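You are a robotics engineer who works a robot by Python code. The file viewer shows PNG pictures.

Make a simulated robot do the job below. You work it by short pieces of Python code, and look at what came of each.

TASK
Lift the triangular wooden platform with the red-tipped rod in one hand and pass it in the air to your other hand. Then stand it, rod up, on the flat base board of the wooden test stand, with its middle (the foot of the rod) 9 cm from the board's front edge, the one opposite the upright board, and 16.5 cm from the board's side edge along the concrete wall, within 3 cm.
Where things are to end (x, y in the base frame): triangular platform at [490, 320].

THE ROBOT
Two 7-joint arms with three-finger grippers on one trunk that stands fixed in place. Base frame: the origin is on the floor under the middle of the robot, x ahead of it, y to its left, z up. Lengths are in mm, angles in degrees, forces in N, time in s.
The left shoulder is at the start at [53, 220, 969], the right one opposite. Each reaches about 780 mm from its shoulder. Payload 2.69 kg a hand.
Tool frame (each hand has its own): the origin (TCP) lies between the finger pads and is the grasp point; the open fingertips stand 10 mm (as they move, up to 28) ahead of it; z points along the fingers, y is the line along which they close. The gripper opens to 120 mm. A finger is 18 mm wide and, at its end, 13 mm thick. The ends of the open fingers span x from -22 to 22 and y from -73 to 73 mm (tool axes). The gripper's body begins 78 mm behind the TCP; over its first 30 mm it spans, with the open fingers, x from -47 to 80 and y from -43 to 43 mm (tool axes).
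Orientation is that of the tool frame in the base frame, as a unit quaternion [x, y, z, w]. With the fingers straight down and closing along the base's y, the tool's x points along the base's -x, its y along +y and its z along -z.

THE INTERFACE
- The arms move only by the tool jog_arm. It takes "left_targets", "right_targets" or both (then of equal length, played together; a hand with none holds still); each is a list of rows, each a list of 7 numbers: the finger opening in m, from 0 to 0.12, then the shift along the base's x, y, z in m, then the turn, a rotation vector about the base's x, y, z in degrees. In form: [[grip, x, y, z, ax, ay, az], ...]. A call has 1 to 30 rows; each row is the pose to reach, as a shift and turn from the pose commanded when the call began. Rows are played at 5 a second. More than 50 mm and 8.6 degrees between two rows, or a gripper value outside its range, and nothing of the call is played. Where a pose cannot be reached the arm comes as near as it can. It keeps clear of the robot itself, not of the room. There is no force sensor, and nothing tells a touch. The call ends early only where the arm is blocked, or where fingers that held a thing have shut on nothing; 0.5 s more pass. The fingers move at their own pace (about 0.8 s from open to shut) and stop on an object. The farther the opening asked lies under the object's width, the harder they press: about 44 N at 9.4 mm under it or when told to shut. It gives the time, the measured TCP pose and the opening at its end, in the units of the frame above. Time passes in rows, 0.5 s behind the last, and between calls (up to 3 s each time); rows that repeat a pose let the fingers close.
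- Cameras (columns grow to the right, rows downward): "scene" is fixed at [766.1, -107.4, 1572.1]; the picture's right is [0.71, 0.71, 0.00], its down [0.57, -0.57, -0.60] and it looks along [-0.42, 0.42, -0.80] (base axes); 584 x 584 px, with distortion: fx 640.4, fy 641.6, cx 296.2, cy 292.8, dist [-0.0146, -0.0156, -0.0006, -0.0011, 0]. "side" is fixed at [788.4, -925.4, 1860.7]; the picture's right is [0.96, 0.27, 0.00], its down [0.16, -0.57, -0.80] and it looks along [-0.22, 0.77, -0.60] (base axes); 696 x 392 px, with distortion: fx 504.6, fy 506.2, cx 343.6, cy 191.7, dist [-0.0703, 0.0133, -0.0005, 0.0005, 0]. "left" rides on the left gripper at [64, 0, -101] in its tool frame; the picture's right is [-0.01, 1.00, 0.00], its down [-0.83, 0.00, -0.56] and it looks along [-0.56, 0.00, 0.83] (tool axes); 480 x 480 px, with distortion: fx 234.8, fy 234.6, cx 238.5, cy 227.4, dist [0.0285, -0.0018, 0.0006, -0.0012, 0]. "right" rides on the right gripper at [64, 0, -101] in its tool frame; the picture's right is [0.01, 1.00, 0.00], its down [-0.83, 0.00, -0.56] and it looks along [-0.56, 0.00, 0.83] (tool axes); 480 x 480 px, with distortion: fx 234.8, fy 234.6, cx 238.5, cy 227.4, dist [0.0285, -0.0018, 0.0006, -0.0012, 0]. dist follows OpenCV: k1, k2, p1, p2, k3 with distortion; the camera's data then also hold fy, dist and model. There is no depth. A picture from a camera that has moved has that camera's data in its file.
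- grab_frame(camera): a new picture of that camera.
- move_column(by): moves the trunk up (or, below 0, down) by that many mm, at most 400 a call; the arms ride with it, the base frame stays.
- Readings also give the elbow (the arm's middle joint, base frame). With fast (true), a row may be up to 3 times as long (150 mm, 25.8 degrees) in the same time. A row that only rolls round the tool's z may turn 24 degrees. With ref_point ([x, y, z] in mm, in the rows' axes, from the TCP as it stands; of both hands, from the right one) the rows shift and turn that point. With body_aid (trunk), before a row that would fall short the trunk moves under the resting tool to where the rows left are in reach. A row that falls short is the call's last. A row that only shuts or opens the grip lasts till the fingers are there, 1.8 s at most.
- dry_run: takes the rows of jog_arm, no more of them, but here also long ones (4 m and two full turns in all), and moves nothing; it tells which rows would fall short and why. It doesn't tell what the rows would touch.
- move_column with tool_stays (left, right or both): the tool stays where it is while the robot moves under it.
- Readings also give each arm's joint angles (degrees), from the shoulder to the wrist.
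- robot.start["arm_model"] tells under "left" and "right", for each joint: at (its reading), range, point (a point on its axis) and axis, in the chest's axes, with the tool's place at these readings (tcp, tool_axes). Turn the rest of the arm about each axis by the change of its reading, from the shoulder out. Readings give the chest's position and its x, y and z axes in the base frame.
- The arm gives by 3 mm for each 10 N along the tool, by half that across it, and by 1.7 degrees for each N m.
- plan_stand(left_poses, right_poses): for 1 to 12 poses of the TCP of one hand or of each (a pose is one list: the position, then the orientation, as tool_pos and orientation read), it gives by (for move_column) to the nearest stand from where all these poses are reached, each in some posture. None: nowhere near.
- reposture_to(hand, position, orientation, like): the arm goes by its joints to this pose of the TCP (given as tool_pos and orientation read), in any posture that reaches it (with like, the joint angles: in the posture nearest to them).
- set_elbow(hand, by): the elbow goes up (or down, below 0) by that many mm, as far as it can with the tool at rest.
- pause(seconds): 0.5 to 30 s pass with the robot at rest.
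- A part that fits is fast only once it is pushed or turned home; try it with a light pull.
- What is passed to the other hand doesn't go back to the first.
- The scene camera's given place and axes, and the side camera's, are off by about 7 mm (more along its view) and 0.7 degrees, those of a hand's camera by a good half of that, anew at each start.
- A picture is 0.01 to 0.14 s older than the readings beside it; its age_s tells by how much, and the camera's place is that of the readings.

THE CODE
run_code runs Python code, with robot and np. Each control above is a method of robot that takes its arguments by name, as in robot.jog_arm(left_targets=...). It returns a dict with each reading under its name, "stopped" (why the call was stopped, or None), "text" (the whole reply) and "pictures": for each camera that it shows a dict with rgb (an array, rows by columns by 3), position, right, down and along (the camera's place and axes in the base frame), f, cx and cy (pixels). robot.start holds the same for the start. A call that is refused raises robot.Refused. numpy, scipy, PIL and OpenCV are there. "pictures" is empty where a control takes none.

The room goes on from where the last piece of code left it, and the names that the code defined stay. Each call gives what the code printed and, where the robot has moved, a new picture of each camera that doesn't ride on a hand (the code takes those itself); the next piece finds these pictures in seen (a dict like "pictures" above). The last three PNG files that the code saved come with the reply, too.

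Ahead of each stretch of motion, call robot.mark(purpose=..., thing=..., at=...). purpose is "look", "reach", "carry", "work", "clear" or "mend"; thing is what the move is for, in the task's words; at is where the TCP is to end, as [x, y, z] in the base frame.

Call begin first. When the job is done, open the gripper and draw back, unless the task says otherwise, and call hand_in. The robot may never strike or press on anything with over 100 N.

Request:
begin()

```text
The code runs in /workdir/runs/start0.
clock: 0.0
left_tool_pos: [304.9, 472.4, 1038.4]
left_orientation: [0.0, 1.0, 0.001, 0.0]
left_gripper_width: 119.8
left_joint angles: [169.6, -5.9, -84.8, 82.2, 38.0, -97.7, -77.5]
left_elbow: [232.4, 220.4, 1201.3]
right_tool_pos: [278.5, 42.7, 1066.4]
right_orientation: [0.001, 1.0, 0.001, 0.0]
right_gripper_width: 119.8
right_joint angles: [169.6, 3.4, 92.7, 78.2, -38.3, -103.6, 82.9]
right_elbow: [228.1, -207.4, 1204.1]
trunk travel left (down, up): [-341.0, 97.0]
chest position: [34.6, -0.1, 978.0]
chest axes: [[0.8923, -0.0002, -0.4514], [0.0002, 1.0, 0.0], [0.4514, -0.0001, 0.8923]]
at 0 s; pictures: scene, side
```

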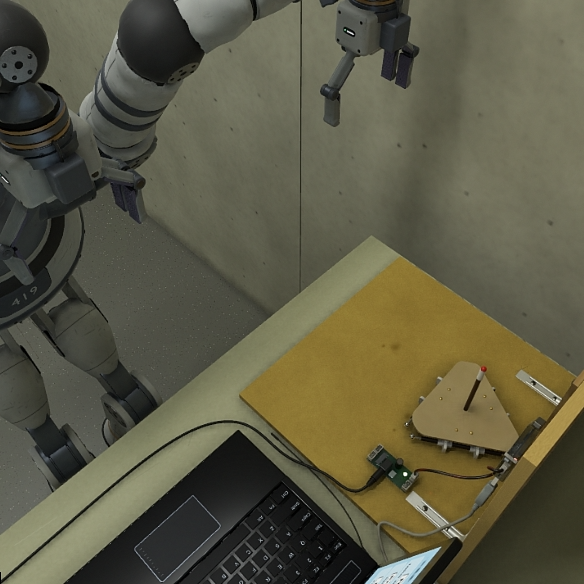

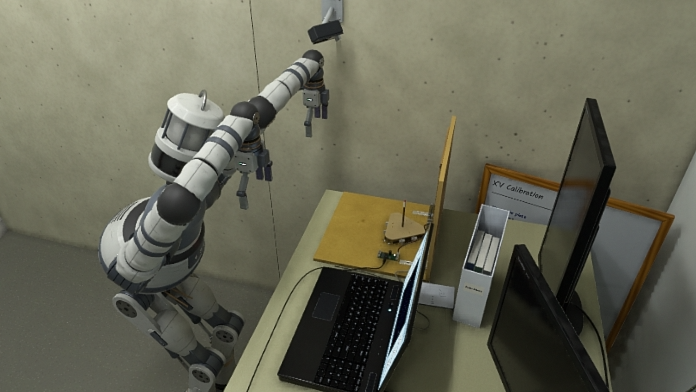

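```python
import cv2, json
from PIL import Image
print(robot.start.keys())
print(robot.start['arm_model'])
P0={}
for c in ['scene','side','left','right']:
    r=robot.grab_frame(camera=c)
    p=r['pictures'][c]
    P0[c]=p
    print(c,{k:v for k,v in p.items() if k!='rgb'})
    Image.fromarray(p['rgb']).save(f'{c}0.png')
def crop(p,box,s,name):
    im=Image.fromarray(p['rgb']).crop(box)
    im=im.resize((im.width*s,im.height*s),Image.BICUBIC); im.save(name)
crop(P0['scene'],(384,330,584,530),5,'c1.png')
```

```text
dict_keys(['stopped', 'text', 'clock', 'left_tool_pos', 'left_orientation', 'left_gripper_width', 'left_joint angles', 'left_elbow', 'right_tool_pos', 'right_orientation', 'right_gripper_width', 'right_joint angles', 'right_elbow', 'trunk travel left (down, up)', 'chest position', 'chest axes', 'pictures', 'arm_model'])
{'left': {'at': [169.6, -5.89, -84.78, 82.15, 38.0, -97.7, -77.48], 'range': [[-66.0, 170.0], [-23.0, 147.0], [-147.0, 147.0], [2.0, 144.0], [-164.0, 164.0], [-115.0, 115.0], [-172.0, 172.0]], 'point': [[20.0, 154.2, 0.0], [20.0, 220.2, 0.0], [35.7, 211.3, 85.5], [75.4, 218.4, 287.3], [91.3, 294.9, 333.0], [115.3, 471.7, 372.7], [140.2, 471.7, 323.6]], 'axis': [[0.0, -1.0, 0.0], [-0.9836, 0.0, 0.1806], [-0.1796, 0.1026, -0.9784], [-0.9778, 0.0905, 0.189], [-0.1314, -0.9673, -0.2168], [0.871, -0.2171, 0.4407], [-0.4515, -0.0001, 0.8923]], 'slides': [False, False, False, False, False, False, False], 'tcp': [214.8, 471.7, 176.0], 'tool_axes': [[-0.8923, 0.0003, -0.4515], [0.0003, 1.0, 0.0003], [0.4515, 0.0001, -0.8923]]}, 'right': {'at': [169.6, 3.36, 92.74, 78.19, -38.34, -103.62, 82.88], 'range': [[-66.0, 170.0], [-23.0, 147.0], [-147.0, 147.0], [2.0, 144.0], [-164.0, 164.0], [-115.0, 115.0], [-172.0, 172.0]], 'point': [[20.0, -154.2, 0.0], [20.0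, -220.2, 0.0], [35.8, -225.3, 85.8], [71.5, -209.1, 287.8], [76.8, -133.5, 337.5], [77.0, 42.7, 386.0], [101.9, 42.7, 337.0]], 'axis': [[0.0, -1.0, 0.0], [0.9836, 0.0, -0.1806], [0.1803, -0.0586, 0.9819], [-0.9829, -0.0478, 0.1776], [0.0012, 0.9641, 0.2657], [0.8851, -0.1247, 0.4484], [0.4521, 0.0011, -0.892]], 'slides': [False, False, False, False, False, False, False], 'tcp': [176.6, 42.9, 189.4], 'tool_axes': [[-0.892, 0.0007, -0.4521], [0.0001, 1.0, 0.0013], [0.4521, 0.0011, -0.892]]}}
scene {'position': array([ 766.1, -107.4, 1572.1]), 'right': array([0.7066, 0.7076, 0.    ]), 'down': array([ 0.5659, -0.5651, -0.6004]), 'along': array([-0.4248,  0.4242, -0.7997]), 'f': 640.4, 'cx': 296.2, 'cy': 292.8, 'fy': 641.6, 'dist': array([-0.0146, -0.0156, -0.0006, -0.0011,  0.    ]), 'model': 'radial', 'age_s': 0.015}
side {'position': array([ 788.4, -925.4, 1860.7]), 'right': array([0.9631, 0.2693, 0.    ]), 'down': array([ 0.1603, -0.5734, -0.8034]), 'along': array([-0.2164,  0.7737, -0.5954]), 'f': 504.6, 'cx': 343.6, 'cy': 191.7, 'fy': 506.2, 'dist': array([-0.0703,  0.0133, -0.0005,  0.0005,  0.    ]), 'model': 'radial', 'age_s': 0.022}
left {'position': array([ 240.3,  471.1, 1138.5]), 'right': array([6.4e-03, 1.0e+00, 3.0e-04]), 'down': array([ 0.8312, -0.0055,  0.5558]), 'along': array([ 0.5558, -0.0033, -0.8313]), 'f': 234.8, 'cx': 238.5, 'cy': 227.4, 'fy': 234.6, 'dist': array([ 0.0285, -0.0018,  0.0006, -0.0012,  0.    ]), 'model': 'radial', 'age_s': 0.016}
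right {'position': array([ 213.4,   40.9, 1168.7]), 'right': array([-0.0028,  1.    ,  0.0013]), 'down': array([0.8314, 0.0016, 0.5556]), 'along': array([ 0.5556,  0.0026, -0.8314]), 'f': 234.8, 'cx': 238.5, 'cy': 227.4, 'fy': 234.6, 'dist': array([ 0.0285, -0.0018,  0.0006, -0.0012,  0.    ]), 'model': 'radial', 'age_s': 0.022}
at 0 s; pictures: left0.png, right0.png, c1.png
```

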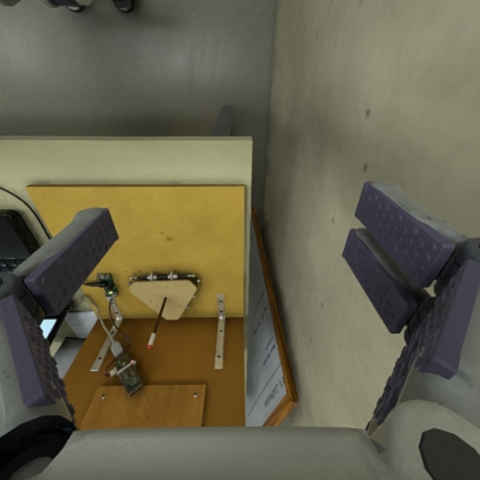

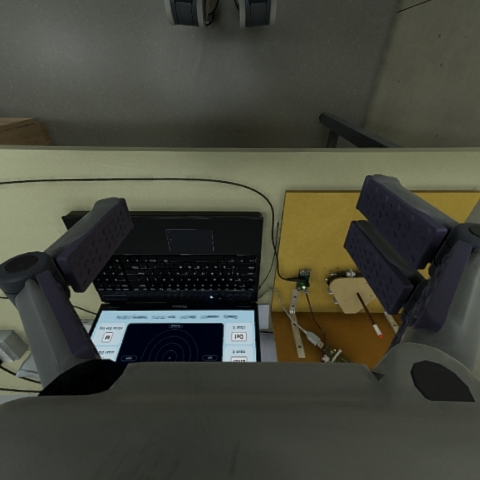

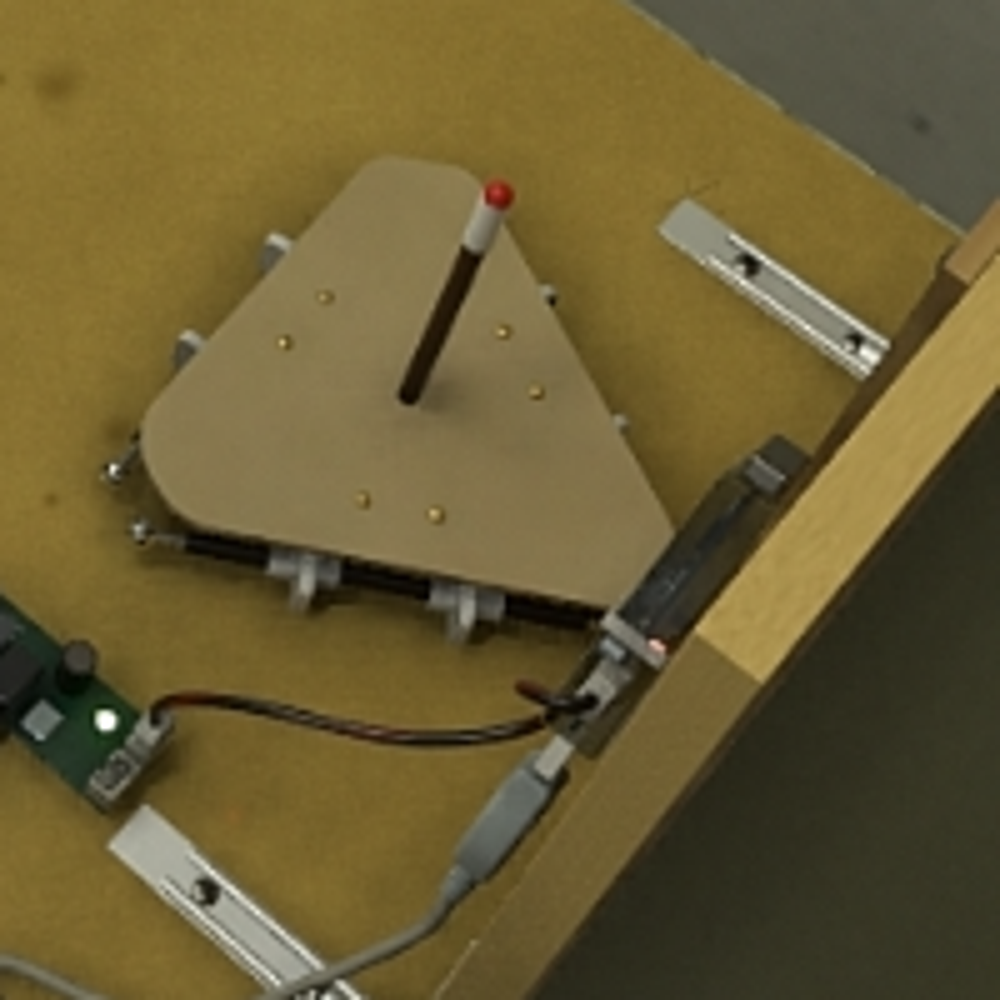

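```python
crop(P0['left'],(80,245,250,415),6,'c1.png')
crop(P0['right'],(270,240,410,380),7,'c2.png')
crop(P0['side'],(300,160,470,300),6,'c3.png')
```

```text
at 0 s; pictures: c1.png, c2.png, c3.png
```

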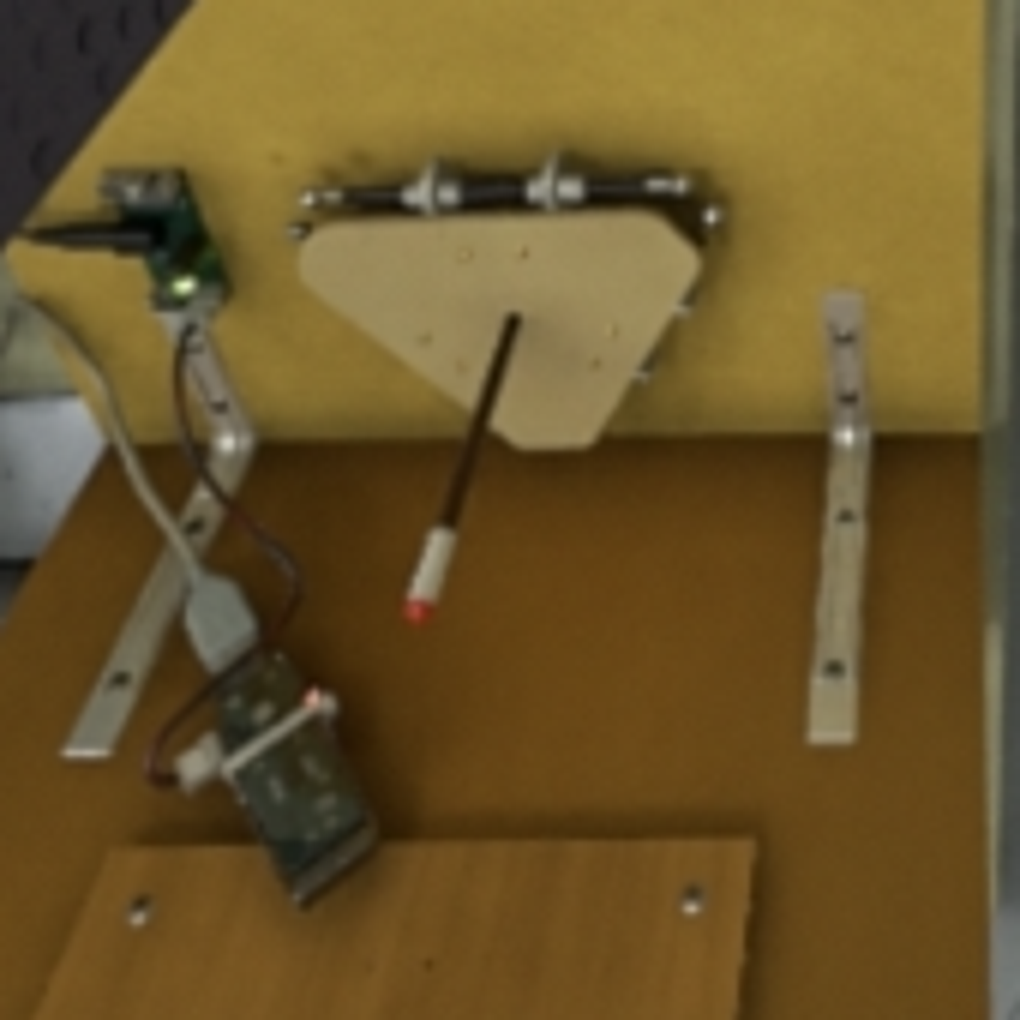

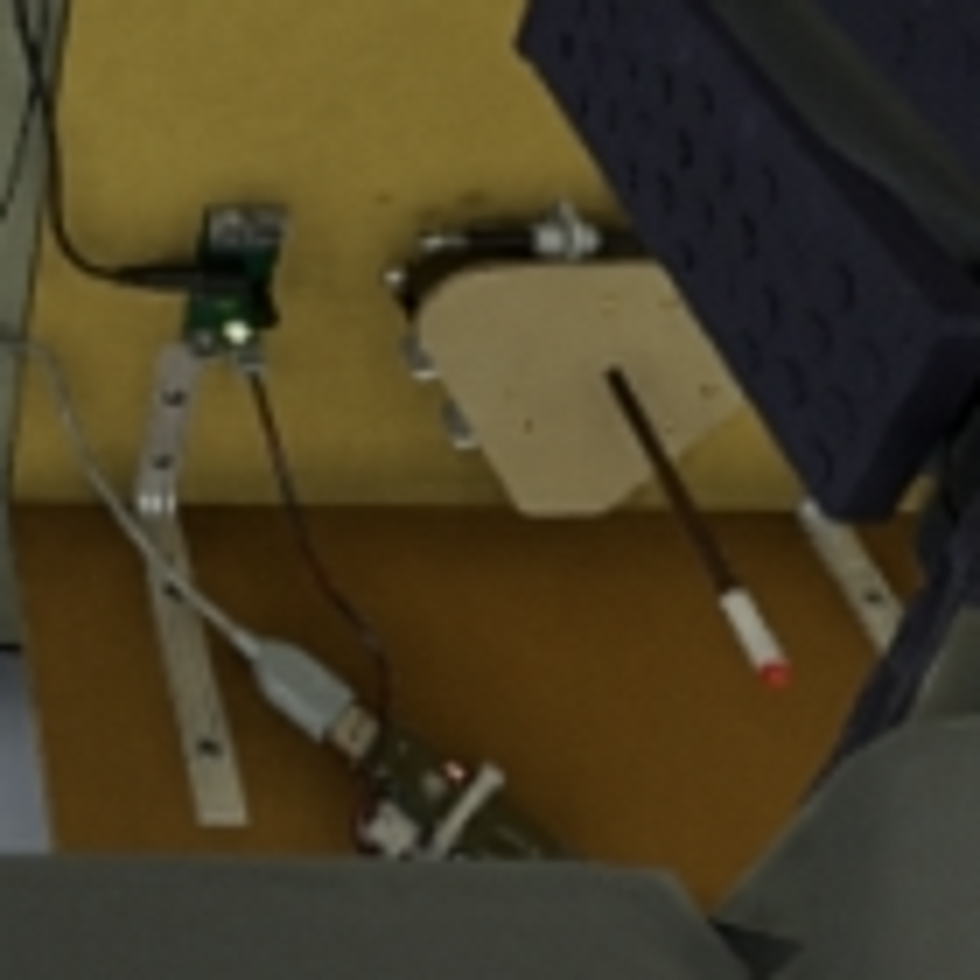

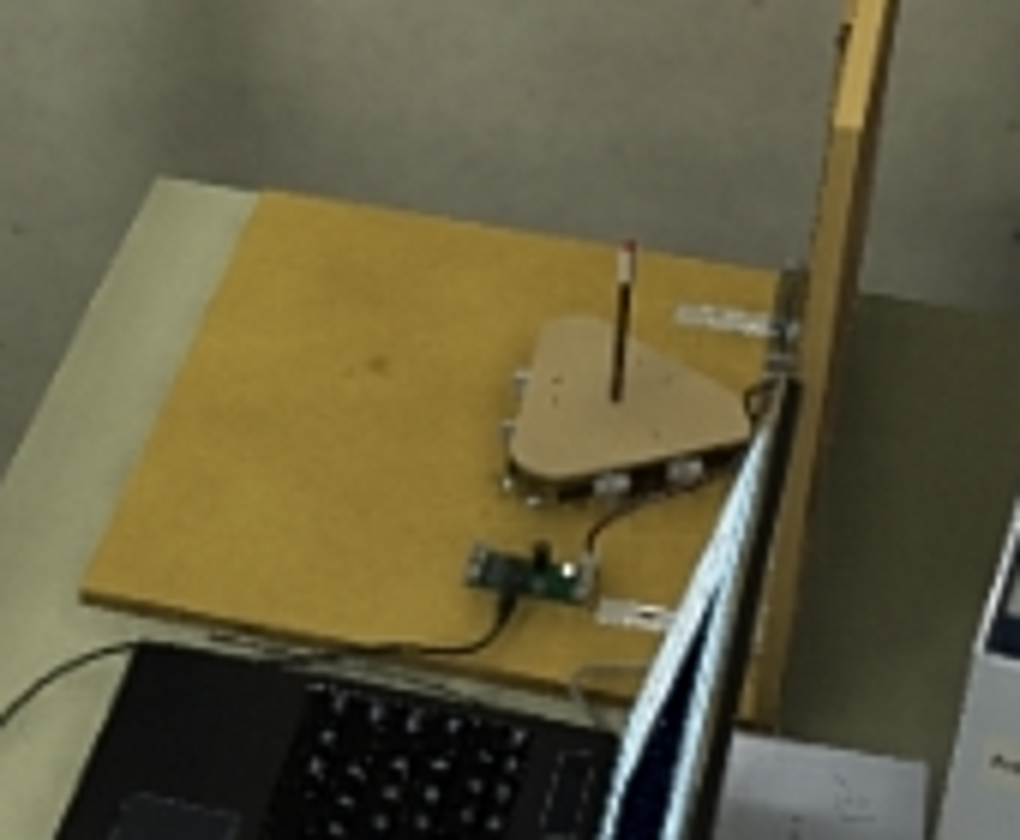

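```python
from scipy.spatial.transform import Rotation as Rot
def K(p): return np.array([[p['f'],0,p['cx']],[0,p['fy'],p['cy']],[0,0,1.]])
def Rm(p): return np.array([p['right'],p['down'],p['along']]).T
def ray(p,uv):
    n=cv2.undistortPoints(np.array([[uv]],float),K(p),np.array(p['dist'],float))[0,0]
    d=Rm(p)@np.array([n[0],n[1],1]); return np.array(p['position'],float),d/np.linalg.norm(d)
def proj(p,X):
    X=np.atleast_2d(np.array(X,float)); c=(X-p['position'])@Rm(p)
    return cv2.projectPoints(c,np.zeros(3),np.zeros(3),K(p),np.array(p['dist'],float))[0][:,0]
def tri(obs):
    A=np.zeros((3,3));b=np.zeros(3)
    for p,uv in obs:
        o,d=ray(p,uv);M=np.eye(3)-np.outer(d,d);A+=M;b+=M@o
    X=np.linalg.solve(A,b)
    return X.round(1),[ (proj(p,X)[0]-uv).round(1).tolist() for p,uv in obs]
def onz(p,uv,z):
    o,d=ray(p,uv); return (o+d*(z-o[2])/d[2]).round(1)
def onp(p,uv,ax,v):
    o,d=ray(p,uv); return (o+d*(v-o[ax])/d[ax]).round(1)
S=lambda u,v:(P0['scene'],(384+u/5-.5,330+v/5-.5))
L=lambda u,v:(P0['left'],(80+u/6-.5,245+v/6-.5))
R_=lambda u,v:(P0['right'],(270+u/7-.5,240+v/7-.5))
D=lambda u,v:(P0['side'],(300+u/6-.5,160+v/6-.5))
print('tip',tri([S(498,194),L(418,611),R_(774,674),D(628,245)]))
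print('tip LR',tri([L(418,611),R_(774,674)]))
print('white bottom',tri([S(474,252),L(444,530),R_(735,592),D(625,282)]))
print('foot',tri([S(408,398),L(514,316),R_(613,372),D(617,400)]))
print('foot LR',tri([L(514,316),R_(613,372)]))
print('led',tri([S(106,720),L(183,286),R_(237,329),D(569,570)]))
print('ball1',tri([S(112,472),L(309,199),R_(430,241),D(508,485)]))
print('ball2',tri([S(141,532),L(296,232),R_(394,276),D(533,498)]))
print('board FR',tri([(P0['scene'],(239,394)),(P0['left'],(27,186)),(P0['right'],(285,191)),D(80,592)]))
print('board FL',tri([(P0['scene'],(400,257)),(P0['left'],(244,185)),D(263,190)]))
crop(P0['scene'],(0,0,584,584),2,'c1.png')
crop(P0['side'],(0,0,696,392),2,'c2.png')
crop(P0['left'],(0,0,480,480),2,'c3.png')
```

```text
tip (array([642.1, 316.9, 908.4]), [[-9.0, -1.3], [2.4, -0.5], [1.9, 2.7], [2.0, 0.9]])
tip LR (array([639.3, 313.5, 907.8]), [[0.2, -1.7], [0.4, 1.5]])
white bottom (array([642.3, 317.1, 883.5]), [[-8.6, -2.5], [2.4, -0.4], [1.0, 2.5], [2.0, 1.0]])
foot (array([642.7, 317.3, 803.1]), [[-8.1, -1.6], [2.2, 0.2], [1.1, 2.0], [1.6, 1.0]])
foot LR (array([638.3, 313.7, 803.7]), [[0.1, -1.0], [0.1, 0.9]])
led (array([639.9, 197.2, 789.2]), [[-8.8, -1.5], [2.8, -0.2], [1.0, 2.2], [1.4, 0.7]])
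ball1 (array([597.5, 251.9, 789.1]), [[-8.1, -1.8], [2.5, -0.1], [0.8, 1.9], [1.6, 0.7]])
ball2 (array([613. , 243.8, 789.8]), [[-8.7, -2.3], [2.5, 0.0], [1.0, 2.0], [1.8, 1.0]])
board FR (array([400.3, 130. , 773.9]), [[-7.6, -2.3], [3.4, 0.1], [1.4, 1.7], [1.6, 0.7]])
board FL (array([400.8, 482.9, 776.3]), [[-5.8, -2.7], [2.2, 1.5], [1.9, 1.0]])
at 0 s; pictures: c1.png, c2.png, c3.png
```

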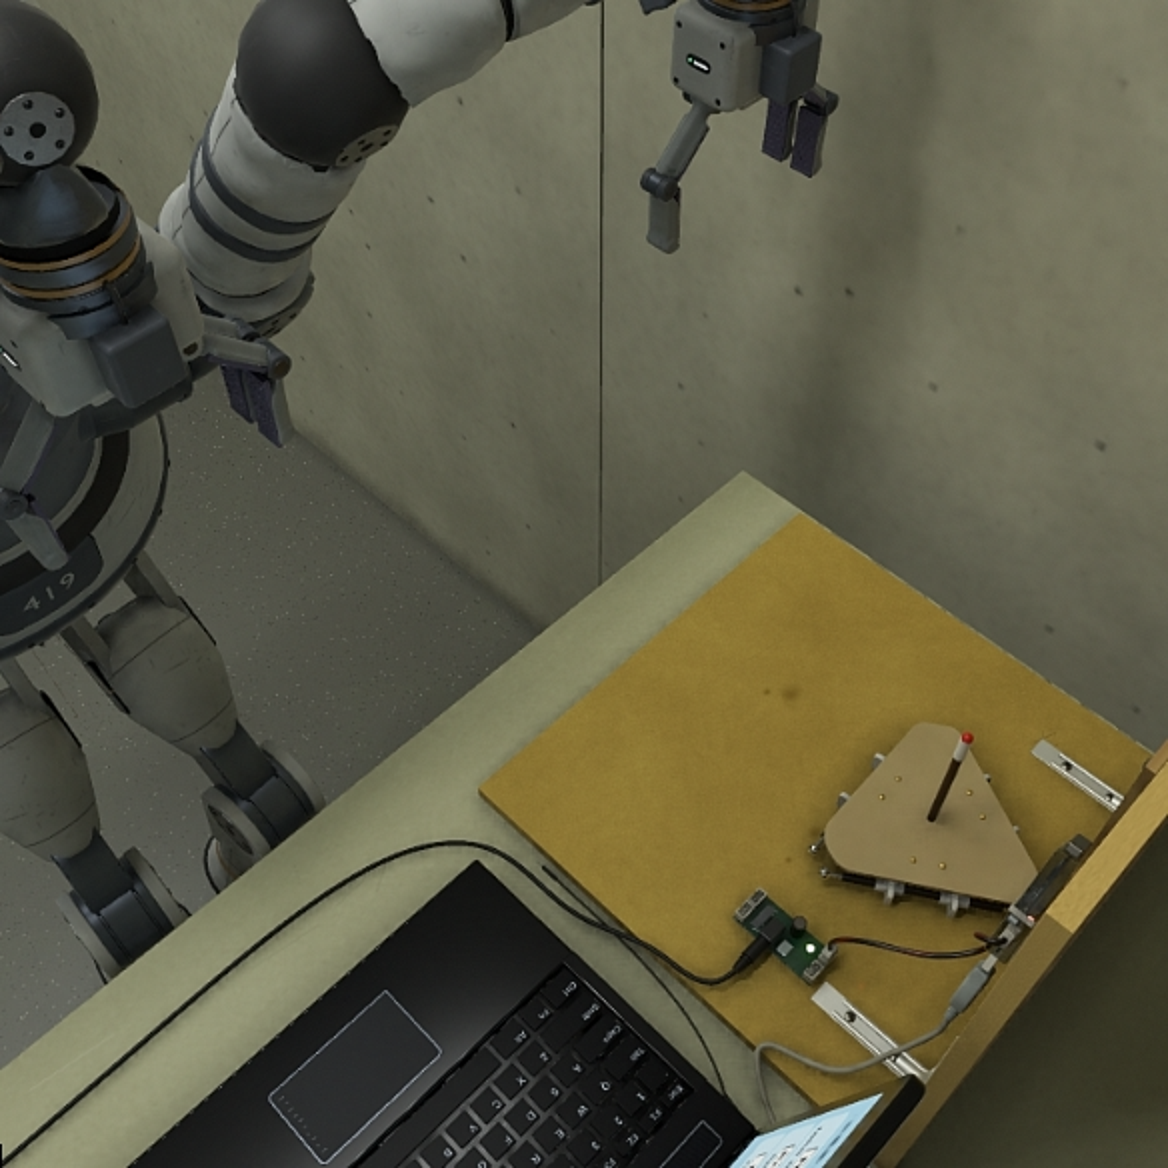

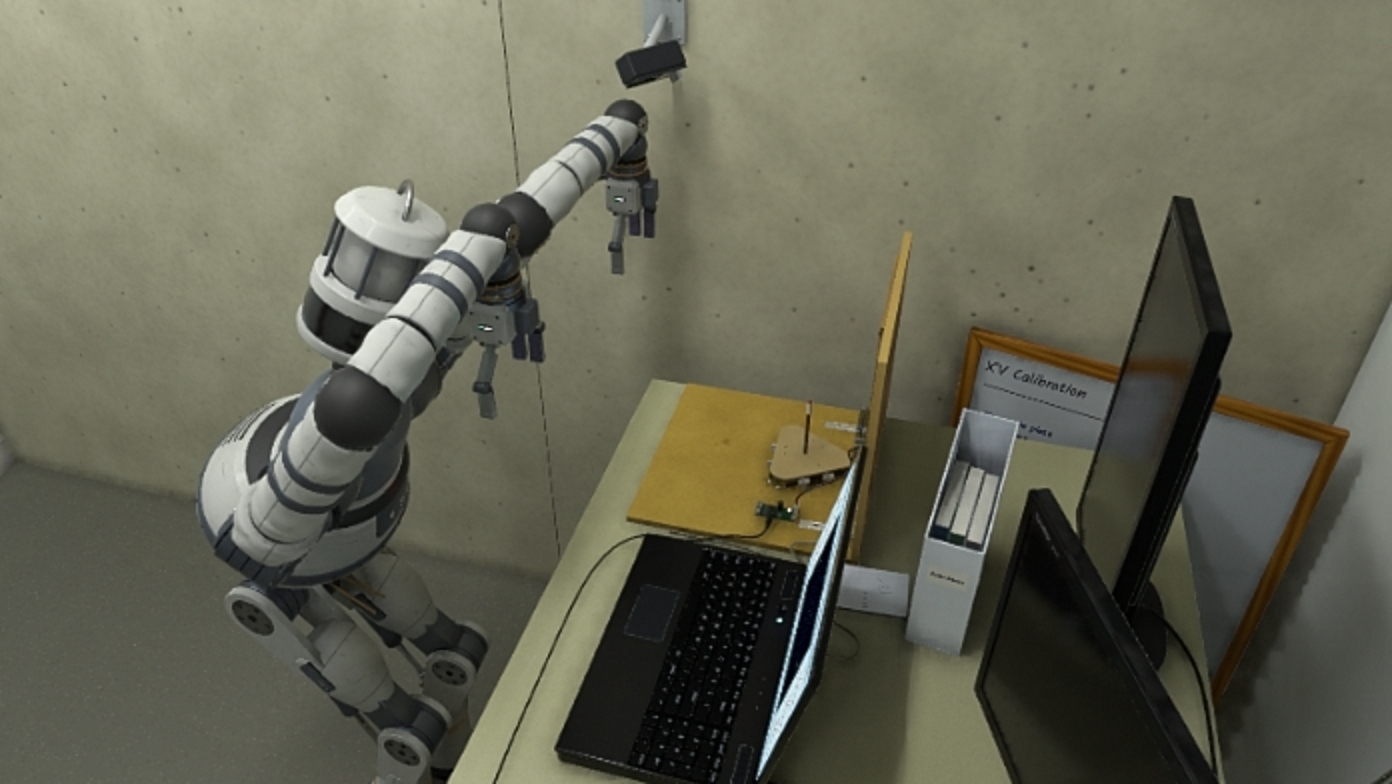

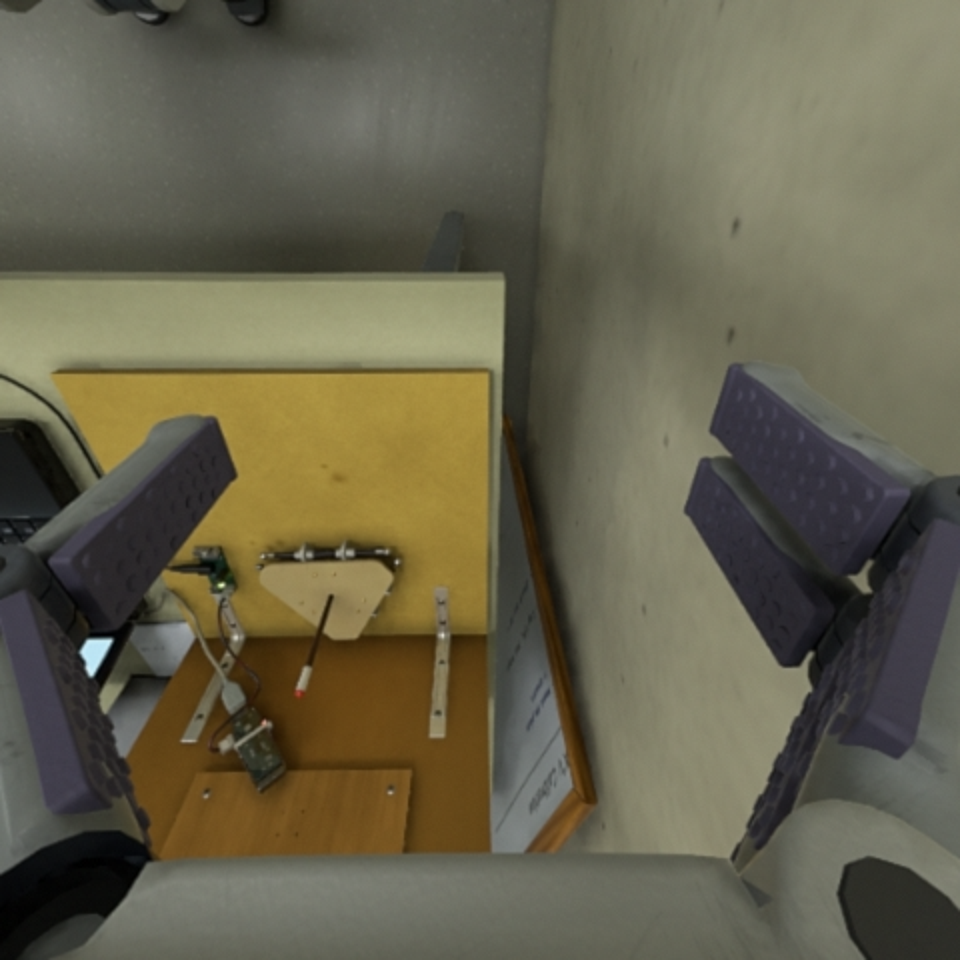

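```python
l,r_,s,d=P0['left'],P0['right'],P0['scene'],P0['side']
print('wall-floor left cam',[onz(l,uv,0) for uv in [(276,10),(271,100),(266,190)]])
print('wall-floor scene',[onz(s,uv,0) for uv in [(150,217),(270,317)]])
print('wall-floor side',[onz(d,uv,0) for uv in [(15,231),(100,250),(270,289)]])
print('table corner',tri([(l,(251.5,138)),(s,(371.5,235.5)),D(158,178)]))
print('upright top right',tri([S(700,635),D(836,125)]))
print('upright foot',onz(*L(700,436),773),onz(*L(110,443),773),onz(*L(980,434),773))
print('laptop screen top left',tri([(s,(455,538)),D(785,378)]))
print('laptop front left',tri([(s,(238,431)),D(137,645),(r_,(262,212))]))
print('pcb upright led',tri([S(657,646),L(313,697),R_(455,771)]))
for uv in [(375,158),(460,165),(142,430),(190,527),(600,605),(675,530)]: print('plate',onz(*S(*uv),803)-onz(*S(408,398),803))
for uv in [(330,222),(650,210),(700,262),(595,445),(520,448),(300,265)]: print('plate L',onz(*L(*uv),803)-onz(*L(514,316),803))
AM=robot.start['arm_model']
def fk(hand,q,st=None):
    st=st or robot.start
    m=AM[hand];C=np.array(st['chest axes']).T;c=np.array(st['chest position'])
    R=np.eye(3);t=np.zeros(3);pts=[]
    for i in range(7):
        p=np.array(m['point'][i]);a=np.array(m['axis'][i]);a=a/np.linalg.norm(a)
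        pts.append(R@p+t)
        Ri=Rot.from_rotvec(a*np.radians(q[i]-m['at'][i])).as_matrix()
        t=R@(p-Ri@p)+t;R=R@Ri
    tcp=R@np.array(m['tcp'])+t;T=R@np.array(m['tool_axes']).T
    return C@tcp+c,C@T,np.array([C@p+c for p in pts])
for h in ['left','right']:
    print(fk(h,robot.start[h+'_joint angles']))
```

```text
wall-floor left cam [array([ 71.8, 606.7,   0. ]), array([349.6, 609.4,   0. ]), array([765.2, 613. ,   0. ])]
wall-floor scene [array([-642.5,  603.2,    0. ]), array([-60.5, 607.5,   0. ])]
wall-floor side [array([-1609.5,   616.3,     0. ]), array([-1021.9,   623.2,    -0. ]), array([-21.2, 620.4,   0. ])]
table corner (array([330.1, 494.9, 763. ]), [[2.7, 2.2], [-5.8, -2.4], [1.7, 0.9]])
upright top right (array([ 746.7,  141.4, 1125.5]), [[-7.6, -5.6], [2.6, 0.4]])
upright foot [753.6 362.4 773. ] [753.  120.2 773. ] [753.6 478.9 773. ]
laptop screen top left (array([ 742.4,   97.4, 1021.3]), [[-6.9, -5.8], [2.7, 0.4]])
laptop front left (array([442.7,  93.4, 777.1]), [[-6.2, -3.2], [1.7, 2.0], [3.1, 1.5]])
pcb upright led (array([736.1, 257.6, 884.9]), [[-8.0, 2.7], [3.7, -0.0], [0.8, 2.7]])
plate [-50.4  53.7   0. ]
plate [-32.2  68.6   0. ]
plate [-44.1 -57.1   0. ]
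plate [-18.1 -69.7   0. ]
plate [ 69.4 -12.7   0. ]
plate [71.5 18.2  0. ]
plate L [-48.1 -52.9   0. ]
plate L [-52.3  54.5   0. ]
plate L [-26.9  68.5   0. ]
plate L [74.1 17.9  0. ]
plate L [ 75.4 -10.9   0. ]
plate L [-27.4 -68.2   0. ]
(array([ 305.6137145 ,  471.4865849 , 1038.00107398]), array([[-1.00000645e+00,  2.48999508e-04,  4.62497912e-05],
       [ 1.69462244e-04,  1.00000006e+00, -2.38938505e-04],
       [-4.63144885e-05, -2.05626574e-04, -1.00000637e+00]]), array([[  52.47684   ,  154.096     ,  968.972     ],
       [  52.49004   ,  220.096     ,  968.972     ],
       [ 105.0911262 ,  211.16913828, 1038.17543231],
       [ 231.60234736,  218.20603234, 1200.32799912],
       [ 266.38184318,  294.73410834, 1233.9014976 ],
       [ 305.62971324,  471.56128263, 1258.43077091],
       [ 305.68187988,  471.54264738, 1203.37898176]]))
(array([ 277.78083767,   42.59383314, 1067.2758385 ]), array([[-1.00000818e+00,  1.93295313e-03,  9.90343012e-05],
       [ 1.97986826e-03,  9.99997776e-01,  1.52471107e-03],
       [-9.68194948e-05,  1.54026754e-03, -1.00000926e+00]]), array([[  52.41516   , -154.304     ,  968.972     ],
       [  52.40196   , -220.304     ,  968.972     ],
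       [ 105.22722044, -225.47664512, 1038.39636855],
       [ 228.29085854, -209.44625171, 1202.52308707],
       [ 255.53704865, -133.87580763, 1244.47670327],
       [ 277.79870235,   42.30016285, 1287.66138963],
       [ 277.8619878 ,   42.32345199, 1232.69878065]]))
at 0 s; pictures: none, as the robot has not moved
```

```python
from scipy.optimize import least_squares
np.set_printoptions(suppress=True,precision=1,linewidth=170)
def ori(az,pit,up=1):
    a,p=np.radians([az,pit])
    z=np.array([np.cos(p)*np.cos(a),np.cos(p)*np.sin(a),-np.sin(p)])
    x=up*np.array([np.sin(p)*np.cos(a),np.sin(p)*np.sin(a),np.cos(p)])
    return np.array([x,np.cross(z,x),z]).T
def ik(hand,pos,T,q0,st=None,w=0.01):
    rg=np.array(AM[hand]['range']);q0=np.clip(q0,rg[:,0]+.01,rg[:,1]-.01)
    def f(q):
        p,R,_=fk(hand,q,st)
        return np.r_[p-pos,np.degrees(Rot.from_matrix(R@T.T).as_rotvec())*4,w*(q-q0)]
    s=least_squares(f,q0,bounds=(rg[:,0],rg[:,1]),max_nfev=60)
    return s.x,np.linalg.norm(s.fun[:6])
rng=np.random.default_rng(0)
def fam(hand,pos,T,n=24):
    rg=np.array(AM[hand]['range']);out=[]
    for i in range(n):
        q,e=ik(hand,np.array(pos,float),T,rng.uniform(rg[:,0],rg[:,1]))
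        if e<1: out.append(q)
    out.sort(key=lambda q:q[0])
    for q in out: print('  ',q.round(0),'elbow',fk(hand,q)[2][3].round(0))
print('L pick');fam('left',[640,315,833],ori(0,8))
print('L hand');fam('left',[480,200,900],ori(-40,8))
print('R hand');fam('right',[480,200,957],ori(60,5))
print('R place');fam('right',[490,320,890],ori(60,5))
```

```text
L pick
   [ 60.  50. 147. 102.   2.  38.  56.] elbow [183. 432. 816.]
   [ 60.  50. 147. 102.   2.  38.  56.] elbow [183. 432. 816.]
   [  60.  -14. -147.  102.   19.   56.  -43.] elbow [231. 166. 744.]
   [ 76.  59. 123. 102.  -6.  38.  78.] elbow [192. 457. 869.]
   [108.  62.  81. 102. -14.  41. 105.] elbow [210. 465. 940.]
   [121.  60.  64. 102. 164. -43. -65.] elbow [219. 460. 968.]
   [121.  60.  64. 102. 164. -43. -65.] elbow [219. 460. 969.]
   [133.  56.  46. 102. 162. -46. -54.] elbow [ 232.  449. 1001.]
   [ 133.  -23.  -46.  102.   -3.   69. -129.] elbow [ 323.  125. 1028.]
   [137.  53.  41. 102. -19.  47. 131.] elbow [ 237.  443. 1013.]
   [146.  43.  23. 102. 160. -51. -33.] elbow [ 256.  412. 1054.]
   [ 148.   -1.  -20.  102.  -13.   65. -159.] elbow [ 316.  224. 1095.]
   [ 151.   10.  -10.  102.  -16.   62. -172.] elbow [ 306.  276. 1105.]
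   [ 151.   10.  -10.  102.  -16.   62. -172.] elbow [ 306.  276. 1105.]
   [151.  11.  -9. 102. 164. -62.   7.] elbow [ 305.  280. 1105.]
L hand
   [ -66.   95.  -96.  130. -164.   -5. -111.] elbow [103. 508. 964.]
   [ -52.   95. -110.  130.   -1.    5.   87.] elbow [104. 508. 969.]
   [ -22.   97. -142.  130.  140.   -6.  -53.] elbow [108. 507. 987.]
   [ -18.   98. -147.  130.  -46.    7.  134.] elbow [109. 506. 992.]
   [ -18.   98. -147.  130.  -46.    7.  134.] elbow [109. 506. 992.]
   [ -18.   98. -147.  130.  134.   -7.  -46.] elbow [109. 506. 992.]
   [ 55.  82. 147. 130.  58.  10.  24.] elbow [100. 506. 931.]
   [ 55.  82. 147. 130.  58.  10.  24.] elbow [100. 506. 931.]
   [ 55.  82. 147. 130.  58.  10.  24.] elbow [100. 506. 931.]
   [ 60.  83. 141. 130.  54.   9.  29.] elbow [100. 507. 937.]
   [  75.   84.  125.  130. -136.   -7. -140.] elbow [101. 508. 947.]
   [ 95.  85. 104. 130.  29.   6.  56.] elbow [102. 508. 956.]
   [ 99.  85. 100. 130.  25.   5.  59.] elbow [103. 508. 958.]
   [ 111.   85.   88.  130. -164.   -5. -111.] elbow [103. 508. 962.]
   [129.  85.  69. 130.  -2.   5.  88.] elbow [104. 508. 970.]
   [130.  85.  67. 130.  -4.   5.  90.] elbow [105. 508. 970.]
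   [138.  85.  59. 130. -14.   5. 100.] elbow [105. 508. 974.]
   [148.  84.  48. 130. -27.   5. 113.] elbow [106. 508. 980.]
   [170.  80.  24. 130. 123.  -9. -34.] elbow [ 111.  505. 1004.]
   [170.   8. -24. 130. 115. -83.  16.] elbow [ 245.  271. 1183.]
   [170.  80.  24. 130. 123.  -9. -34.] elbow [ 111.  505. 1004.]
   [170.   8. -24. 130. 115. -83.  16.] elbow [ 245.  271. 1183.]
R hand
   [  67.  -17.  147.  103. -151.  -60.  172.] elbow [ 245. -120.  774.]
   [ 77.  -4. 134. 103.  31.  51.  11.] elbow [ 288. -179.  800.]
   [ 97.   9. 113. 103.  27.  38.  43.] elbow [ 331. -240.  880.]
   [ 98.   9. 112. 103.  27.  38.  44.] elbow [ 331. -241.  883.]
   [103.  11. 107. 103.  24.  35.  53.] elbow [ 337. -249.  906.]
   [104.  11. 105. 103.  23.  35.  54.] elbow [ 337. -250.  910.]
   [107.  12. 102. 103.  21.  34.  61.] elbow [ 340. -254.  926.]
   [ 113.   13.   96.  103. -164.  -32. -109.] elbow [ 342. -258.  952.]
   [127.  12.  80. 103.   1.  29. 101.] elbow [ 339. -256. 1017.]
   [138.  10.  69. 103. -10.  30. 123.] elbow [ 329. -243. 1063.]
   [143.   7.  63. 103. 164. -32. -44.] elbow [ 320. -232. 1087.]
   [143.   7.  63. 103. 164. -32. -44.] elbow [ 320. -232. 1087.]
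   [143.   7.  63. 103. 164. -32. -44.] elbow [ 320. -232. 1087.]
   [152.   1.  53. 103. -24.  36. 156.] elbow [ 299. -204. 1125.]
   [153.   1.  52. 103. 156. -36. -24.] elbow [ 298. -203. 1126.]
   [157.  -3.  47. 103. 153. -39. -15.] elbow [ 286. -186. 1142.]
   [157.  -3.  47. 103. 153. -39. -14.] elbow [ 285. -185. 1143.]
   [170. -18.  32. 103. 149. -49.  12.] elbow [ 235. -117. 1173.]
   [ 170.  -18.   33.  103.  -31.   49. -168.] elbow [ 235. -117. 1173.]
R place
   [ 74. -23. 130.  73.  21.  33.   5.] elbow [255. -87. 806.]
   [ 77. -21. 126.  73.  20.  31.  12.] elbow [267. -96. 814.]
   [ 85. -16. 116.  73.  16.  28.  30.] elbow [ 291. -115.  837.]
   [  86.  -16.  115.   73. -164.  -28. -148.] elbow [ 293. -116.  839.]
   [ 97. -12. 101.  73.   8.  26.  58.] elbow [ 316. -131.  880.]
   [ 99. -12.  99.  73.   6.  25.  64.] elbow [ 320. -133.  889.]
   [126. -15.  67.  73. 164. -28. -52.] elbow [ 325. -118. 1001.]
   [130. -17.  61.  73. -18.  30. 139.] elbow [ 319. -109. 1019.]
at 0 s; pictures: none, as the robot has not moved
```

```python
ST=robot.start
qL0=np.array(ST['left_joint angles']);qR0=np.array(ST['right_joint angles'])
rod=np.array([640,315,835.])
for az in [-10,-15,-20,-30]:
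    T=ori(az,9)
    pre=rod-T[:,2]*85
    q,e=ik('left',pre,T,np.array([150,40,15,110,150,-55,-25.]))
    q2,e2=ik('left',rod,T,q)
    print(az,q,round(e,2),q2,round(e2,2),fk('left',q)[2][[3,5]].round(0).tolist())
TL=ori(-18,9);preL=rod-TL[:,2]*85
qL1,e=ik('left',preL,TL,np.array([150,40,15,110,150,-55,-25.]))
for t in np.linspace(0,1,11):
    q=qL0+(qL1-qL0)*t;p,R,pts=fk('left',q)
    print(round(t,1),p,'z',R[:,2].round(2).tolist(),'elbow',pts[3],'wrist',pts[5])
def pose(st,h): return np.array(st[h+'_tool_pos']),Rot.from_quat(st[h+'_orientation']).as_matrix()
def rows_from(p0,R0,path,grips):
    return [[float(g)]+((p-p0)/1000).tolist()+np.degrees(Rot.from_matrix(R@R0.T).as_rotvec()).tolist() for (p,R),g in zip(path,grips)]
def steps(p0,R0,path):
    out=[]
    for p,R in path:
        out.append((np.linalg.norm(p-p0),np.degrees(Rot.from_matrix(R@R0.T).magnitude())));p0,R0=p,R
    return np.array(out)
p0,R0=pose(ST,'left')
path=[fk('left',qL0+(qL1-qL0)*t)[:2] for t in np.linspace(0,1,27)[1:]]
print(steps(p0,R0,path).max(0))
r=robot.dry_run(left_targets=rows_from(p0,R0,path,[.07]*26));print(r)
```

```text
-10 [167.2  51.   -0.1 118.1 138.4 -48.6 -21.6] 0.0 [150.9  40.4  12.2  98.6 141.3 -44.7 -12.8] 0.0 [[191.0, 446.0, 1092.0], [343.0, 367.0, 883.0]]
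-15 [168.3  53.   -2.2 113.8 125.8 -43.9 -12.5] 0.0 [150.8  41.4  11.   95.6 129.8 -42.6  -4. ] 0.0 [[183.0, 453.0, 1088.0], [349.0, 393.0, 883.0]]
-20 [167.4  48.5  -7.2 108.7 113.4 -47.1   2.5] 0.0 [150.8  38.1   5.5  91.9 119.5 -45.5   8.8] 0.0 [[195.0, 441.0, 1098.0], [356.0, 418.0, 883.0]]
-30 [160.1  38.  -16.3  95.9  99.7 -62.5  24.7] 0.0 [147.6  30.4  -5.5  82.4 107.  -57.7  29. ] 0.0 [[235.0, 406.0, 1103.0], [379.0, 466.0, 883.0]]
0.0 [ 305.6  471.5 1038. ] z [0.0, -0.0, -1.0] elbow [ 231.6  218.2 1200.3] wrist [ 305.6  471.6 1258.4]
0.1 [344.5 473.  985.2] z [0.14, -0.14, -0.98] elbow [ 234.5  246.6 1196.5] wrist [ 314.4  504.8 1201.2]
0.2 [381.8 464.5 940.1] z [0.28, -0.28, -0.92] elbow [ 235.7  274.3 1190.6] wrist [ 320.9  526.2 1142.7]
0.3 [416.8 449.7 904.4] z [0.41, -0.39, -0.82] elbow [ 235.1  300.9 1182.8] wrist [ 325.9  536.2 1085.6]
0.4 [449.1 432.2 878.2] z [0.54, -0.47, -0.7] elbow [ 232.9  326.3 1173.4] wrist [ 330.   535.4 1032.3]
0.5 [478.  414.6 860.6] z [0.65, -0.5, -0.57] elbow [ 229.   350.4 1162.5] wrist [333.8 525.3 985.2]
0.6 [503.  398.4 849.6] z [0.75, -0.5, -0.44] elbow [ 223.6  373.1 1150.4] wrist [337.7 507.9 945.8]
0.7 [523.8 383.7 843.7] z [0.83, -0.46, -0.33] elbow [ 216.7  394.2 1137.2] wrist [341.7 485.2 915.5]
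0.8 [540.1 370.  841.6] z [0.88, -0.41, -0.24] elbow [ 208.4  413.8 1123.1] wrist [345.9 459.5 894.9]
0.9 [552.2 356.  843. ] z [0.92, -0.35, -0.19] elbow [ 198.7  431.8 1108.2] wrist [349.8 433.1 884.2]
1.0 [560.2 340.9 848.3] z [0.94, -0.31, -0.16] elbow [ 187.7  448.2 1092.7] wrist [353.1 408.2 882.7]
[26.7  7.8]
{'stopped': None, 'text': 'every row is in reach', 'every row is in reach': '', 'pictures': {}}
at 0 s; pictures: scene, side
```

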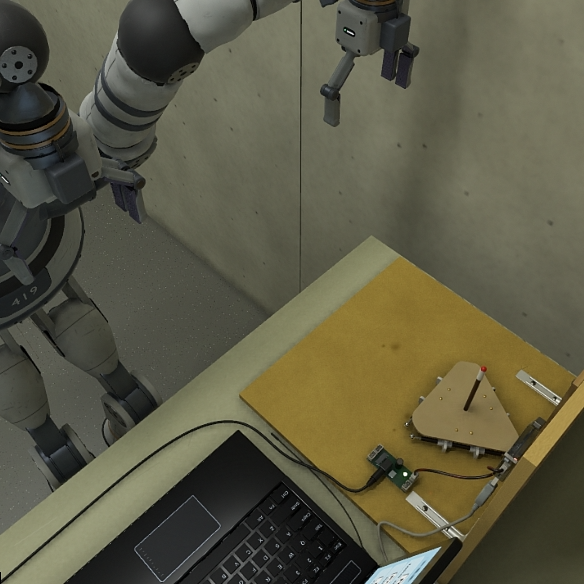

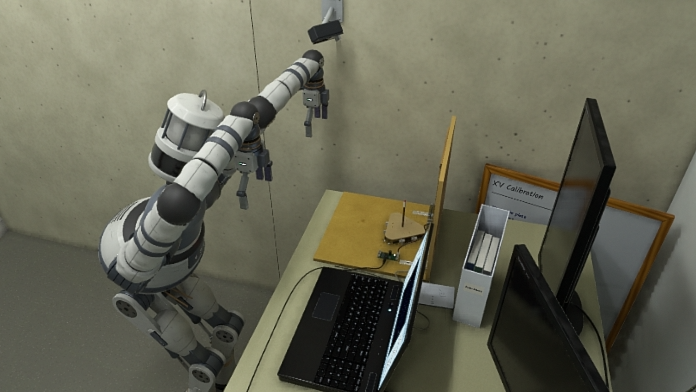

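```python
from scipy.spatial.transform import Slerp
def ease(n,k=2):
    v=np.ones(n)
    for i in range(k): v[i]=v[-1-i]=(i+1)/(k+1)
    return np.cumsum(v)/v.sum()
def wpath(p0,R0,p1,R1,n,back=220,k=2):
    sl=Slerp([0,1],Rot.from_matrix([R0,R1]));w0=p0-back*R0[:,2];w1=p1-back*R1[:,2];out=[]
    for t in np.clip(ease(n,k),0,1):
        R=sl(t).as_matrix();out.append((w0+(w1-w0)*t+back*R[:,2],R))
    return out
corn=np.array([[x,y,z] for x in(-47,80) for y in(-43,43) for z in(-78,-125)]+[[x,y,25] for x in(-22,22) for y in(-60,60)])
def sim(hand,path,q,st=None,every=2):
    for i,(p,R) in enumerate(path):
        q,e=ik(hand,p,R,q,st);pts=fk(hand,q,st)[2];c=p+corn@R.T
        if i%every==every-1 or i==len(path)-1: print(i,p.round(0),q.round(0),round(e,1),'elb',pts[3].round(0),'wr',pts[5].round(0),'zmin',c[:,2].min().round(),'y',c[:,1].min().round(),c[:,1].max().round())
    return q
pathA=wpath(p0,R0,preL,TL,22)
print(steps(p0,R0,pathA).max(0))
q=sim('left',pathA,qL0)
print(robot.dry_run(left_targets=rows_from(p0,R0,pathA,[.06]*22))['text'])
TH=ori(-28,9);pH=np.array([510,285,935.])
rest=wpath(preL,TL,rod,TL,2,0,0)+wpath(rod,TL,pH,TH,4,0,0)+wpath(pH,TH,pH-TH[:,2]*100,TH,2,0,0)
sim('left',rest,q,every=1)
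print(robot.dry_run(left_targets=rows_from(p0,R0,pathA+rest,[.06]*30))['text'])
pr0,Rr0=pose(ST,'right');TR=ori(64,4);pHR=pH+[0,0,56]
pathR=wpath(pr0,Rr0,pHR-TR[:,2]*85,TR,20)+wpath(pHR-TR[:,2]*85,TR,pHR,TR,2,0,0)+wpath(pHR,TR,np.array([490,320,890.]),TR,4,0,0)
sim('right',pathR,qR0)
print(robot.dry_run(right_targets=rows_from(pr0,Rr0,pathR,[.06]*30))['text'])
```

```text
[28.8  8.3]
1 [ 305.  448. 1021.] [ 168.   -7.  -84.   86.   40. -100.  -72.] 0.0 elb [ 238.  212. 1195.] wr [ 307.  469. 1240.] zmin 990.0 y 384.0 508.0
3 [313. 401. 991.] [ 165.   -9.  -82.   94.   45. -105.  -61.] 0.0 elb [ 249.  200. 1185.] wr [ 312.  463. 1202.] zmin 949.0 y 333.0 490.0
5 [329. 358. 968.] [ 162.  -11.  -80.  100.   53. -110.  -49.] 0.0 elb [ 260.  192. 1174.] wr [ 317.  456. 1165.] zmin 917.0 y 291.0 469.0
7 [354. 321. 951.] [ 160.  -12.  -77.  105.   63. -113.  -36.] 0.0 elb [ 269.  187. 1163.] wr [ 322.  450. 1127.] zmin 894.0 y 261.0 446.0
9 [384. 294. 939.] [ 158.  -12.  -72.  108.   74. -114.  -22.] 0.0 elb [ 277.  186. 1154.] wr [ 327.  444. 1090.] zmin 877.0 y 245.0 422.0
11 [419. 277. 928.] [ 157.  -11.  -67.  111.   86. -113.   -9.] 0.0 elb [ 283.  189. 1146.] wr [ 331.  437. 1052.] zmin 867.0 y 243.0 401.0
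13 [456. 273. 917.] [ 156.   -9.  -60.  113.   99. -110.    3.] 0.0 elb [ 288.  197. 1141.] wr [ 336.  431. 1014.] zmin 859.0 y 223.0 405.0
15 [492. 281. 904.] [ 155.   -6.  -53.  114.  111. -104.   14.] 0.0 elb [ 294.  210. 1134.] wr [341. 424. 977.] zmin 853.0 y 220.0 410.0
17 [524. 299. 887.] [153.  -3. -47. 113. 122. -98.  22.] 0.0 elb [ 300.  227. 1125.] wr [346. 418. 939.] zmin 844.0 y 232.0 416.0
19 [550. 325. 863.] [150.   2. -40. 112. 133. -91.  29.] 0.0 elb [ 306.  247. 1112.] wr [351. 411. 901.] zmin 827.0 y 258.0 420.0
21 [560. 341. 848.] [149.   4. -37. 111. 139. -88.  32.] 0.0 elb [ 310.  258. 1103.] wr [353. 408. 883.] zmin 814.0 y 275.0 422.0
every row is in reach
0 [600. 328. 842.] [146.   3. -33. 103. 142. -82.  34.] 0.0 elb [ 317.  250. 1091.] wr [393. 395. 876.] zmin 807.0 y 262.0 409.0
1 [640. 315. 835.] [143.   2. -31.  93. 144. -75.  37.] 0.0 elb [ 324.  244. 1074.] wr [433. 382. 869.] zmin 801.0 y 249.0 396.0
2 [608. 308. 860.] [149.   1. -33. 103. 140. -80.  36.] 0.0 elb [ 312.  238. 1103.] wr [404. 384. 894.] zmin 826.0 y 241.0 394.0
3 [575. 300. 885.] [154.  -1. -35. 111. 135. -85.  36.] 0.0 elb [ 297.  232. 1129.] wr [375. 385. 919.] zmin 851.0 y 234.0 391.0
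4 [542. 292. 910.] [160.  -2. -38. 118. 130. -89.  35.] 0.0 elb [ 280.  226. 1152.] wr [346. 386. 944.] zmin 876.0 y 226.0 388.0
5 [510. 285. 935.] [165.  -4. -42. 124. 124. -93.  35.] 0.0 elb [ 261.  220. 1174.] wr [318. 387. 969.] zmin 901.0 y 219.0 384.0
6 [466. 308. 943.] [168.  -1. -49. 129. 116. -98.  32.] 0.0 elb [ 250.  238. 1184.] wr [274. 410. 977.] zmin 909.0 y 242.0 408.0
7 [423. 331. 951.] [ 170.    3.  -57.  132.  107. -104.   29.] 0.0 elb [ 238.  259. 1192.] wr [231. 434. 985.] zmin 916.0 y 265.0 431.0
every row is in reach
1 [ 274.   59. 1052.] [168.   4.  92.  81. -37. -97.  89.] 0.0 elb [ 236. -215. 1197.] wr [ 284.   41. 1272.] zmin 1021.0 y 0.0 123.0
3 [ 269.   94. 1030.] [165.   6.  91.  87. -34. -83.  99.] 0.0 elb [ 249. -224. 1186.] wr [ 295.   37. 1241.] zmin 989.0 y 10.0 162.0
5 [ 273.  130. 1015.] [161.   8.  89.  91. -34. -69. 109.] 0.0 elb [ 261. -230. 1174.] wr [ 306.   34. 1211.] zmin 966.0 y 23.0 198.0
7 [ 285.  162. 1007.] [159.   9.  86.  95. -34. -54. 117.] 0.0 elb [ 271. -236. 1163.] wr [ 317.   30. 1180.] zmin 953.0 y 38.0 227.0
9 [ 305.  190. 1003.] [157.   9.  83.  98. -35. -39. 124.] 0.0 elb [ 279. -239. 1153.] wr [ 328.   27. 1150.] zmin 948.0 y 55.0 247.0
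11 [ 333.  210. 1003.] [155.   9.  78. 100. -35. -24. 131.] 0.0 elb [ 284. -240. 1147.] wr [ 338.   23. 1119.] zmin 950.0 y 71.0 258.0
13 [ 368.  222. 1004.] [155.   9.  73. 101. -33.  -8. 137.] 0.0 elb [ 288. -238. 1142.] wr [ 349.   20. 1089.] zmin 956.0 y 87.0 257.0
15 [ 408.  224. 1004.] [154.   8.  68. 102. -28.   6. 141.] 0.0 elb [ 293. -234. 1135.] wr [ 360.   16. 1058.] zmin 963.0 y 86.0 264.0
17 [ 451.  216. 1000.] [150.   7.  65. 101. -23.  19. 143.] 0.0 elb [ 303. -232. 1120.] wr [ 371.   13. 1028.] zmin 960.0 y 79.0 264.0
19 [473. 209. 997.] [148.   7.  64. 101. -21.  25. 144.] 0.0 elb [ 309. -232. 1109.] wr [ 376.   11. 1012.] zmin 955.0 y 75.0 259.0
21 [510. 285. 991.] [141.  -8.  67.  76. -23.  17. 145.] 0.0 elb [ 318. -156. 1074.] wr [ 414.   87. 1006.] zmin 950.0 y 151.0 335.0
23 [500. 302. 940.] [134. -11.  65.  75. -25.  22. 144.] 0.0 elb [ 324. -139. 1042.] wr [404. 105. 956.] zmin 899.0 y 169.0 353.0
25 [490. 320. 890.] [127. -15.  63.  71. -29.  25. 143.] 0.0 elb [ 325. -119. 1005.] wr [394. 122. 905.] zmin 849.0 y 186.0 370.0
every row is in reach
at 0 s; pictures: scene, side
```

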